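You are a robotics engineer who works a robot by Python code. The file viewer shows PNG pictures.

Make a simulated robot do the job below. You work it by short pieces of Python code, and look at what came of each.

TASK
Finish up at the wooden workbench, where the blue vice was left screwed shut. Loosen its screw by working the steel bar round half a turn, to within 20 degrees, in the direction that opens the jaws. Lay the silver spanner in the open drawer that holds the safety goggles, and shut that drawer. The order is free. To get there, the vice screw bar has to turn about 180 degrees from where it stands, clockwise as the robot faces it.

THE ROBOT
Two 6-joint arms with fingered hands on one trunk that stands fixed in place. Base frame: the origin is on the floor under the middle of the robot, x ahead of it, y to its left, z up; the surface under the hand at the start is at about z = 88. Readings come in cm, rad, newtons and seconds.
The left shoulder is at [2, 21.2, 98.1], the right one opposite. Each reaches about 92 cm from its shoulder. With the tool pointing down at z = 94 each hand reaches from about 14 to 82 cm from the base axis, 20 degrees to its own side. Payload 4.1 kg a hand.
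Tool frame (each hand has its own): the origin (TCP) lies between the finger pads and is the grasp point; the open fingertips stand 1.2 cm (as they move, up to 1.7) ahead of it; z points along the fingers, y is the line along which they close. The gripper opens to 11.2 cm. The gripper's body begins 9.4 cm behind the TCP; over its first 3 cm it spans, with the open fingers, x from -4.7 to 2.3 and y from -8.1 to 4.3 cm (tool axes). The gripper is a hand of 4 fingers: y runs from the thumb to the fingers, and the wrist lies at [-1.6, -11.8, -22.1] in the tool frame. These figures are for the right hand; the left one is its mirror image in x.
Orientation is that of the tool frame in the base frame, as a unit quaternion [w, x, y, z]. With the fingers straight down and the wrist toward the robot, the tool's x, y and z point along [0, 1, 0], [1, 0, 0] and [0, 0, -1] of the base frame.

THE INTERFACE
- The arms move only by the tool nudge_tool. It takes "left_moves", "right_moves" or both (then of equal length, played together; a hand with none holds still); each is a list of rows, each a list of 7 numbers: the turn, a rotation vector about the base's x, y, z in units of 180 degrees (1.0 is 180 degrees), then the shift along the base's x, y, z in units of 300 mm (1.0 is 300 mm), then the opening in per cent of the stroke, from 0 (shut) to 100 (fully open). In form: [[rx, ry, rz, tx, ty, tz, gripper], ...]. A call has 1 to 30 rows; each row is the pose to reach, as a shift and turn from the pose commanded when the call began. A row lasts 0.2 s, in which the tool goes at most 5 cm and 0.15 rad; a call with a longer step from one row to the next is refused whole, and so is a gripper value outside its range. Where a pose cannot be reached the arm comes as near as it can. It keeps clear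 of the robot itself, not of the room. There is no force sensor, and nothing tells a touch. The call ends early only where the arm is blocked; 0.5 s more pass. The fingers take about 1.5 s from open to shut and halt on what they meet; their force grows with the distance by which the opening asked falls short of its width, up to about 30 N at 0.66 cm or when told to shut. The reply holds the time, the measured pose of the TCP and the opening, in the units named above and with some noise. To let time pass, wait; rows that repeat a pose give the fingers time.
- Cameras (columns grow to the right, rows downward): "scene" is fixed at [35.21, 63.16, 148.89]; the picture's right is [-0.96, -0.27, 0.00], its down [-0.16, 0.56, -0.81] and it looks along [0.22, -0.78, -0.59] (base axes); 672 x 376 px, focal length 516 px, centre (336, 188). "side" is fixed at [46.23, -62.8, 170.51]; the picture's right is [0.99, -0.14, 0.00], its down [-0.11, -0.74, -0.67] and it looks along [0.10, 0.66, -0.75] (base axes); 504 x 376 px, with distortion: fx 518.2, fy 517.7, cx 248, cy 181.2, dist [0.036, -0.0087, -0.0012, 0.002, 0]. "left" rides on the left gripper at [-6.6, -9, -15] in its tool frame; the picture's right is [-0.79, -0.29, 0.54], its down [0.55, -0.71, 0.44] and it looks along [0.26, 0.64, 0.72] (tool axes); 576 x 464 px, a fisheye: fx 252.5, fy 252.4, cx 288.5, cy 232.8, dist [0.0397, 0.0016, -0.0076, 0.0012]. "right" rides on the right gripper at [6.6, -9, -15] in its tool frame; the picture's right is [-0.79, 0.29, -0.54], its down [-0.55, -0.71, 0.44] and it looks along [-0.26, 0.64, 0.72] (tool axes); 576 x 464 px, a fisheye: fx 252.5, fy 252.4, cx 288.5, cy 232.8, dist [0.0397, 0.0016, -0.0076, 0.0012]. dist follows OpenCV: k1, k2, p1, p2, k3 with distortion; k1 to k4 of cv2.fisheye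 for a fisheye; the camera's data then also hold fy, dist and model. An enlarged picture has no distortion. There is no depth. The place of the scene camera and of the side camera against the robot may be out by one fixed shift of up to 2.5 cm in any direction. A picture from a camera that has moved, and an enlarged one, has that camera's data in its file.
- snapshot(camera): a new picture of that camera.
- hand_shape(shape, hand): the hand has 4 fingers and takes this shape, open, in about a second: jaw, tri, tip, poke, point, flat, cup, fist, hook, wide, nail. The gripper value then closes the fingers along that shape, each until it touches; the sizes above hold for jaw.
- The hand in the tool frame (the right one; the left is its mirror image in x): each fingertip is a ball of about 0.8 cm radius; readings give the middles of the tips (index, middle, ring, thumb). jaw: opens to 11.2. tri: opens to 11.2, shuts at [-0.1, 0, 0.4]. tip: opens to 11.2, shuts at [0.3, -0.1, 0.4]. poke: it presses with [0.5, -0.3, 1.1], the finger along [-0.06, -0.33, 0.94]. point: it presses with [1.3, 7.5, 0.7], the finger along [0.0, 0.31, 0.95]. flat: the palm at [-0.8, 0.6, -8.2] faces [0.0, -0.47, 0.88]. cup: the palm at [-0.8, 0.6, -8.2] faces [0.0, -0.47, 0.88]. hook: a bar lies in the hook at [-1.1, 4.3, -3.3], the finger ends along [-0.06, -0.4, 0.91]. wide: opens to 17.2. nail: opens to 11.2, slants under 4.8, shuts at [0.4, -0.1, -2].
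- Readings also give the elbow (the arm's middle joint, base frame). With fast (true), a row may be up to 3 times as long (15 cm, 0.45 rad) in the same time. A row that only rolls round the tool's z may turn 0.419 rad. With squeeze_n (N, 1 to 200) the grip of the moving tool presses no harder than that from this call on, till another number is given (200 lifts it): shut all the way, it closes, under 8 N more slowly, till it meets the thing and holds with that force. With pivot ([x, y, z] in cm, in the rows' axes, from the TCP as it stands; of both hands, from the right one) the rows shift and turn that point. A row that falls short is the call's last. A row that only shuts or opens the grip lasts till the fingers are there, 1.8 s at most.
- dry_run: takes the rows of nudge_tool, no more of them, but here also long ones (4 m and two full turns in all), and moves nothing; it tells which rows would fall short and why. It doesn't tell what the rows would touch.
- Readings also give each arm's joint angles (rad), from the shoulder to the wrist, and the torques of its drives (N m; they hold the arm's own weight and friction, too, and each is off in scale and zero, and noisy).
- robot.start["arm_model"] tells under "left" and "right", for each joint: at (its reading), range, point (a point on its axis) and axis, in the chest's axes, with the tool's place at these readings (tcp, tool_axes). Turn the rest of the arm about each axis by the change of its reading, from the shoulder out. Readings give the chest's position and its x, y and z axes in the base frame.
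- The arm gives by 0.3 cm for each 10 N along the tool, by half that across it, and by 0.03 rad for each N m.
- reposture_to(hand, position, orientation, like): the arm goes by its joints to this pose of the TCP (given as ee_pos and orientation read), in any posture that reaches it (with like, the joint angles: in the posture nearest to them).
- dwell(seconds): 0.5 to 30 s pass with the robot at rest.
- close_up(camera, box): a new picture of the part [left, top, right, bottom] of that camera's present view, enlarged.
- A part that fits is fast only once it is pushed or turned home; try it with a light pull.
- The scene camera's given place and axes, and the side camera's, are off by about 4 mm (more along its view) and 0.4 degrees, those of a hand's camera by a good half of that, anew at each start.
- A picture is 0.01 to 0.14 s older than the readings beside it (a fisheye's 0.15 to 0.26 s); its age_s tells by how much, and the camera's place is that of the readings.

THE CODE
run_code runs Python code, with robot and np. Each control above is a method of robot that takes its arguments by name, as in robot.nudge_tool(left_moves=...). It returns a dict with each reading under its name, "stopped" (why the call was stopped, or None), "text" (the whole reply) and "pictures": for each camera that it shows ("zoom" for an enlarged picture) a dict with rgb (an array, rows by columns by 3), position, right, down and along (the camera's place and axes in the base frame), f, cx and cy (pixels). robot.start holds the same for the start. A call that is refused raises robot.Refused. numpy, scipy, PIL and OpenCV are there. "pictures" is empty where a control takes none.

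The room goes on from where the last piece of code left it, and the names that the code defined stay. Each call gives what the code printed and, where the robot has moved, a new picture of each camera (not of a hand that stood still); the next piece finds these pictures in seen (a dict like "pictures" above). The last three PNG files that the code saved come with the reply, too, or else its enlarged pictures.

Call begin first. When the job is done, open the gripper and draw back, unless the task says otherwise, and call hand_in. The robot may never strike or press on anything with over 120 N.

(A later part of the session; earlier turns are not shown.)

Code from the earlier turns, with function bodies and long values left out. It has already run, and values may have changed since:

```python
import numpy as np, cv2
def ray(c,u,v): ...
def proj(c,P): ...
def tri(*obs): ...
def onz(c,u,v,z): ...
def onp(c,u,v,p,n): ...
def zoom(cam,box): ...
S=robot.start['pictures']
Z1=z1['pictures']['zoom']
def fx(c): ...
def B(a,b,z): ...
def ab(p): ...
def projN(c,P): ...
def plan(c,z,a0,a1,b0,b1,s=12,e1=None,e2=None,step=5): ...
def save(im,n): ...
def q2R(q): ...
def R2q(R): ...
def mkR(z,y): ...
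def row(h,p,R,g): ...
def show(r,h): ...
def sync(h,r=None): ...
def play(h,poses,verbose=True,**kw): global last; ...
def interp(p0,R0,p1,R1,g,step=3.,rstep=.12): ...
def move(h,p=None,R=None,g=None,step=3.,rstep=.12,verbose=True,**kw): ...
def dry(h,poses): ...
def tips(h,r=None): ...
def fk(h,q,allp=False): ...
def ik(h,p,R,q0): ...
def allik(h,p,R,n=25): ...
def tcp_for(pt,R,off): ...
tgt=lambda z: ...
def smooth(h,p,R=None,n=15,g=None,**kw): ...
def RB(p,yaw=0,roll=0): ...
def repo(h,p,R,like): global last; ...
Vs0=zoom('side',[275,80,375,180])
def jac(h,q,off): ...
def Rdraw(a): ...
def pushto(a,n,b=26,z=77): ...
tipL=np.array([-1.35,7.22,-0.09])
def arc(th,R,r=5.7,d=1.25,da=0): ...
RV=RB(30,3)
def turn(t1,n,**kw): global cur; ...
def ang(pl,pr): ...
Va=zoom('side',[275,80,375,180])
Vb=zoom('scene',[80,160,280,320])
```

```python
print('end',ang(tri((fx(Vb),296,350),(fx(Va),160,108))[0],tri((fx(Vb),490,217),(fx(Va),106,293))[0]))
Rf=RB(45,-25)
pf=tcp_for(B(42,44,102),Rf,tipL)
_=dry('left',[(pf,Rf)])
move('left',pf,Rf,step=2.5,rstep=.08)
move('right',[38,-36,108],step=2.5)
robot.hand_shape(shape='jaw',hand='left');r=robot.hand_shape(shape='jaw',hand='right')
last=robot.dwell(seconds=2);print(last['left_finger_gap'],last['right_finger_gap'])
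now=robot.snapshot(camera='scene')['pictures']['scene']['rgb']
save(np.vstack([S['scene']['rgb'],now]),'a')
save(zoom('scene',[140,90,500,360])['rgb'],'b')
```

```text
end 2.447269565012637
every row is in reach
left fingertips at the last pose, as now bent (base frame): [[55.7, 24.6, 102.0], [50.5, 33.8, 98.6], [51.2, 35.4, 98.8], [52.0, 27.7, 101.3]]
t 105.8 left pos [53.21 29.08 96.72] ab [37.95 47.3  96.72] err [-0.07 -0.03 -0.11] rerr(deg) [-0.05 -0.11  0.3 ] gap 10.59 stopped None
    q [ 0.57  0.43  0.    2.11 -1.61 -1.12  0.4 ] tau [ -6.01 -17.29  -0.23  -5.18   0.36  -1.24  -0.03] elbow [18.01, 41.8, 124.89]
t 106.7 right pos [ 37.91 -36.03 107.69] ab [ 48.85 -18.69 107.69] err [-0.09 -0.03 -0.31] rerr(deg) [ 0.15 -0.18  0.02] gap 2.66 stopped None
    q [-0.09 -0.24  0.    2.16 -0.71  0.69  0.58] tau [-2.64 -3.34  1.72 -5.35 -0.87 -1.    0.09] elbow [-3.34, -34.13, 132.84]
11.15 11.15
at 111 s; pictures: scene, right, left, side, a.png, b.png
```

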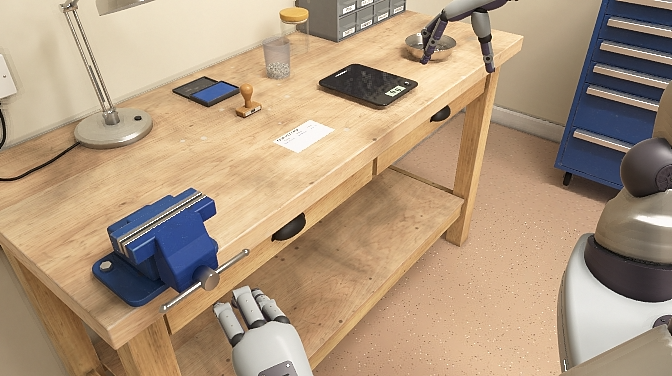

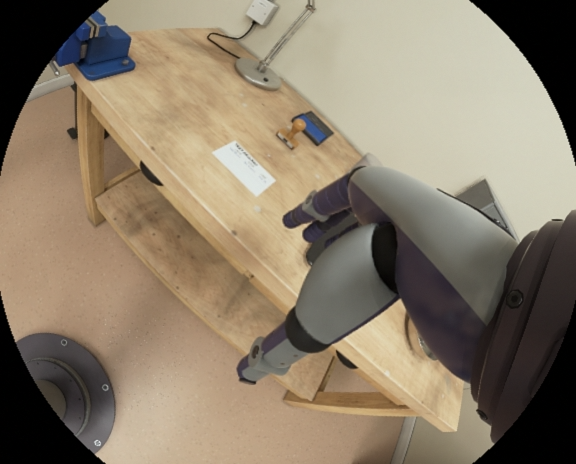

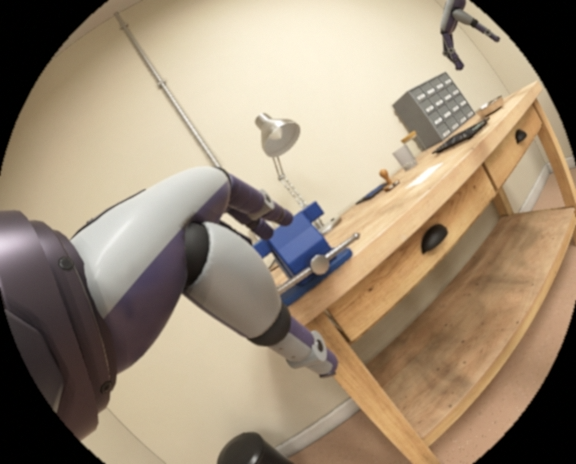

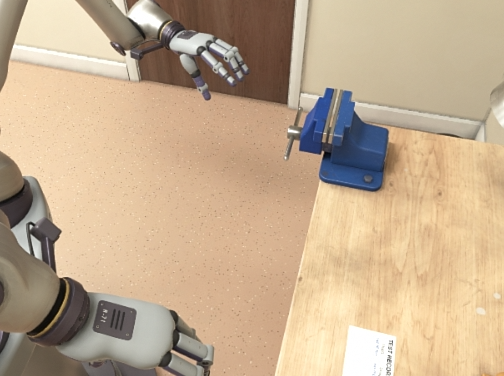

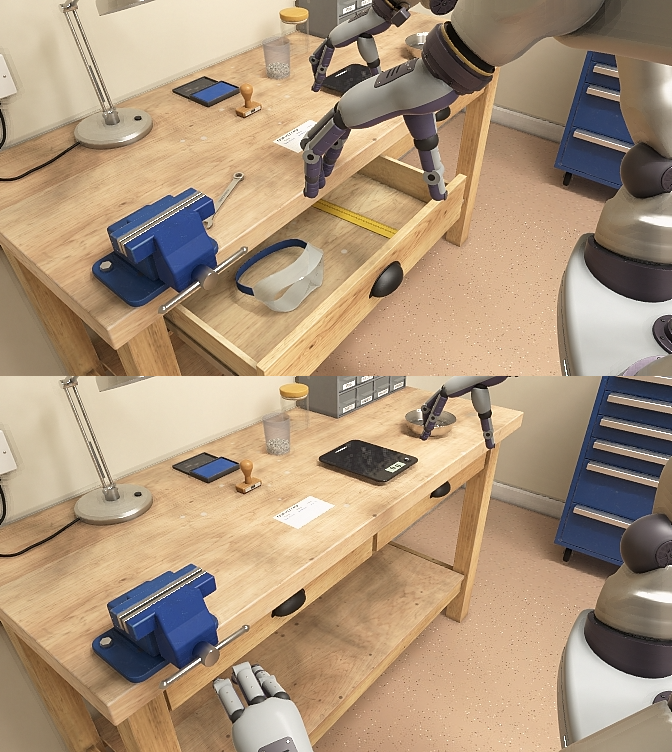

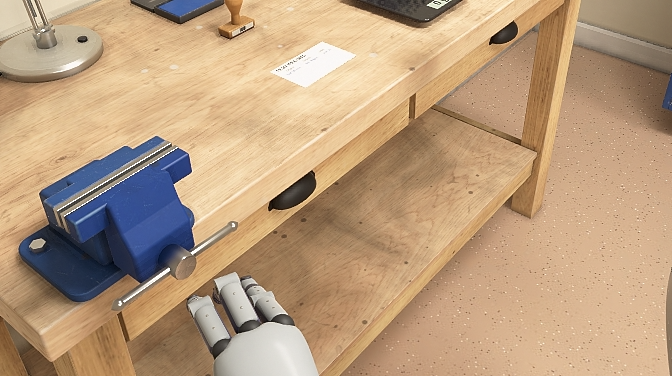

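Request:
hand_in()

```text
Handed in.
```

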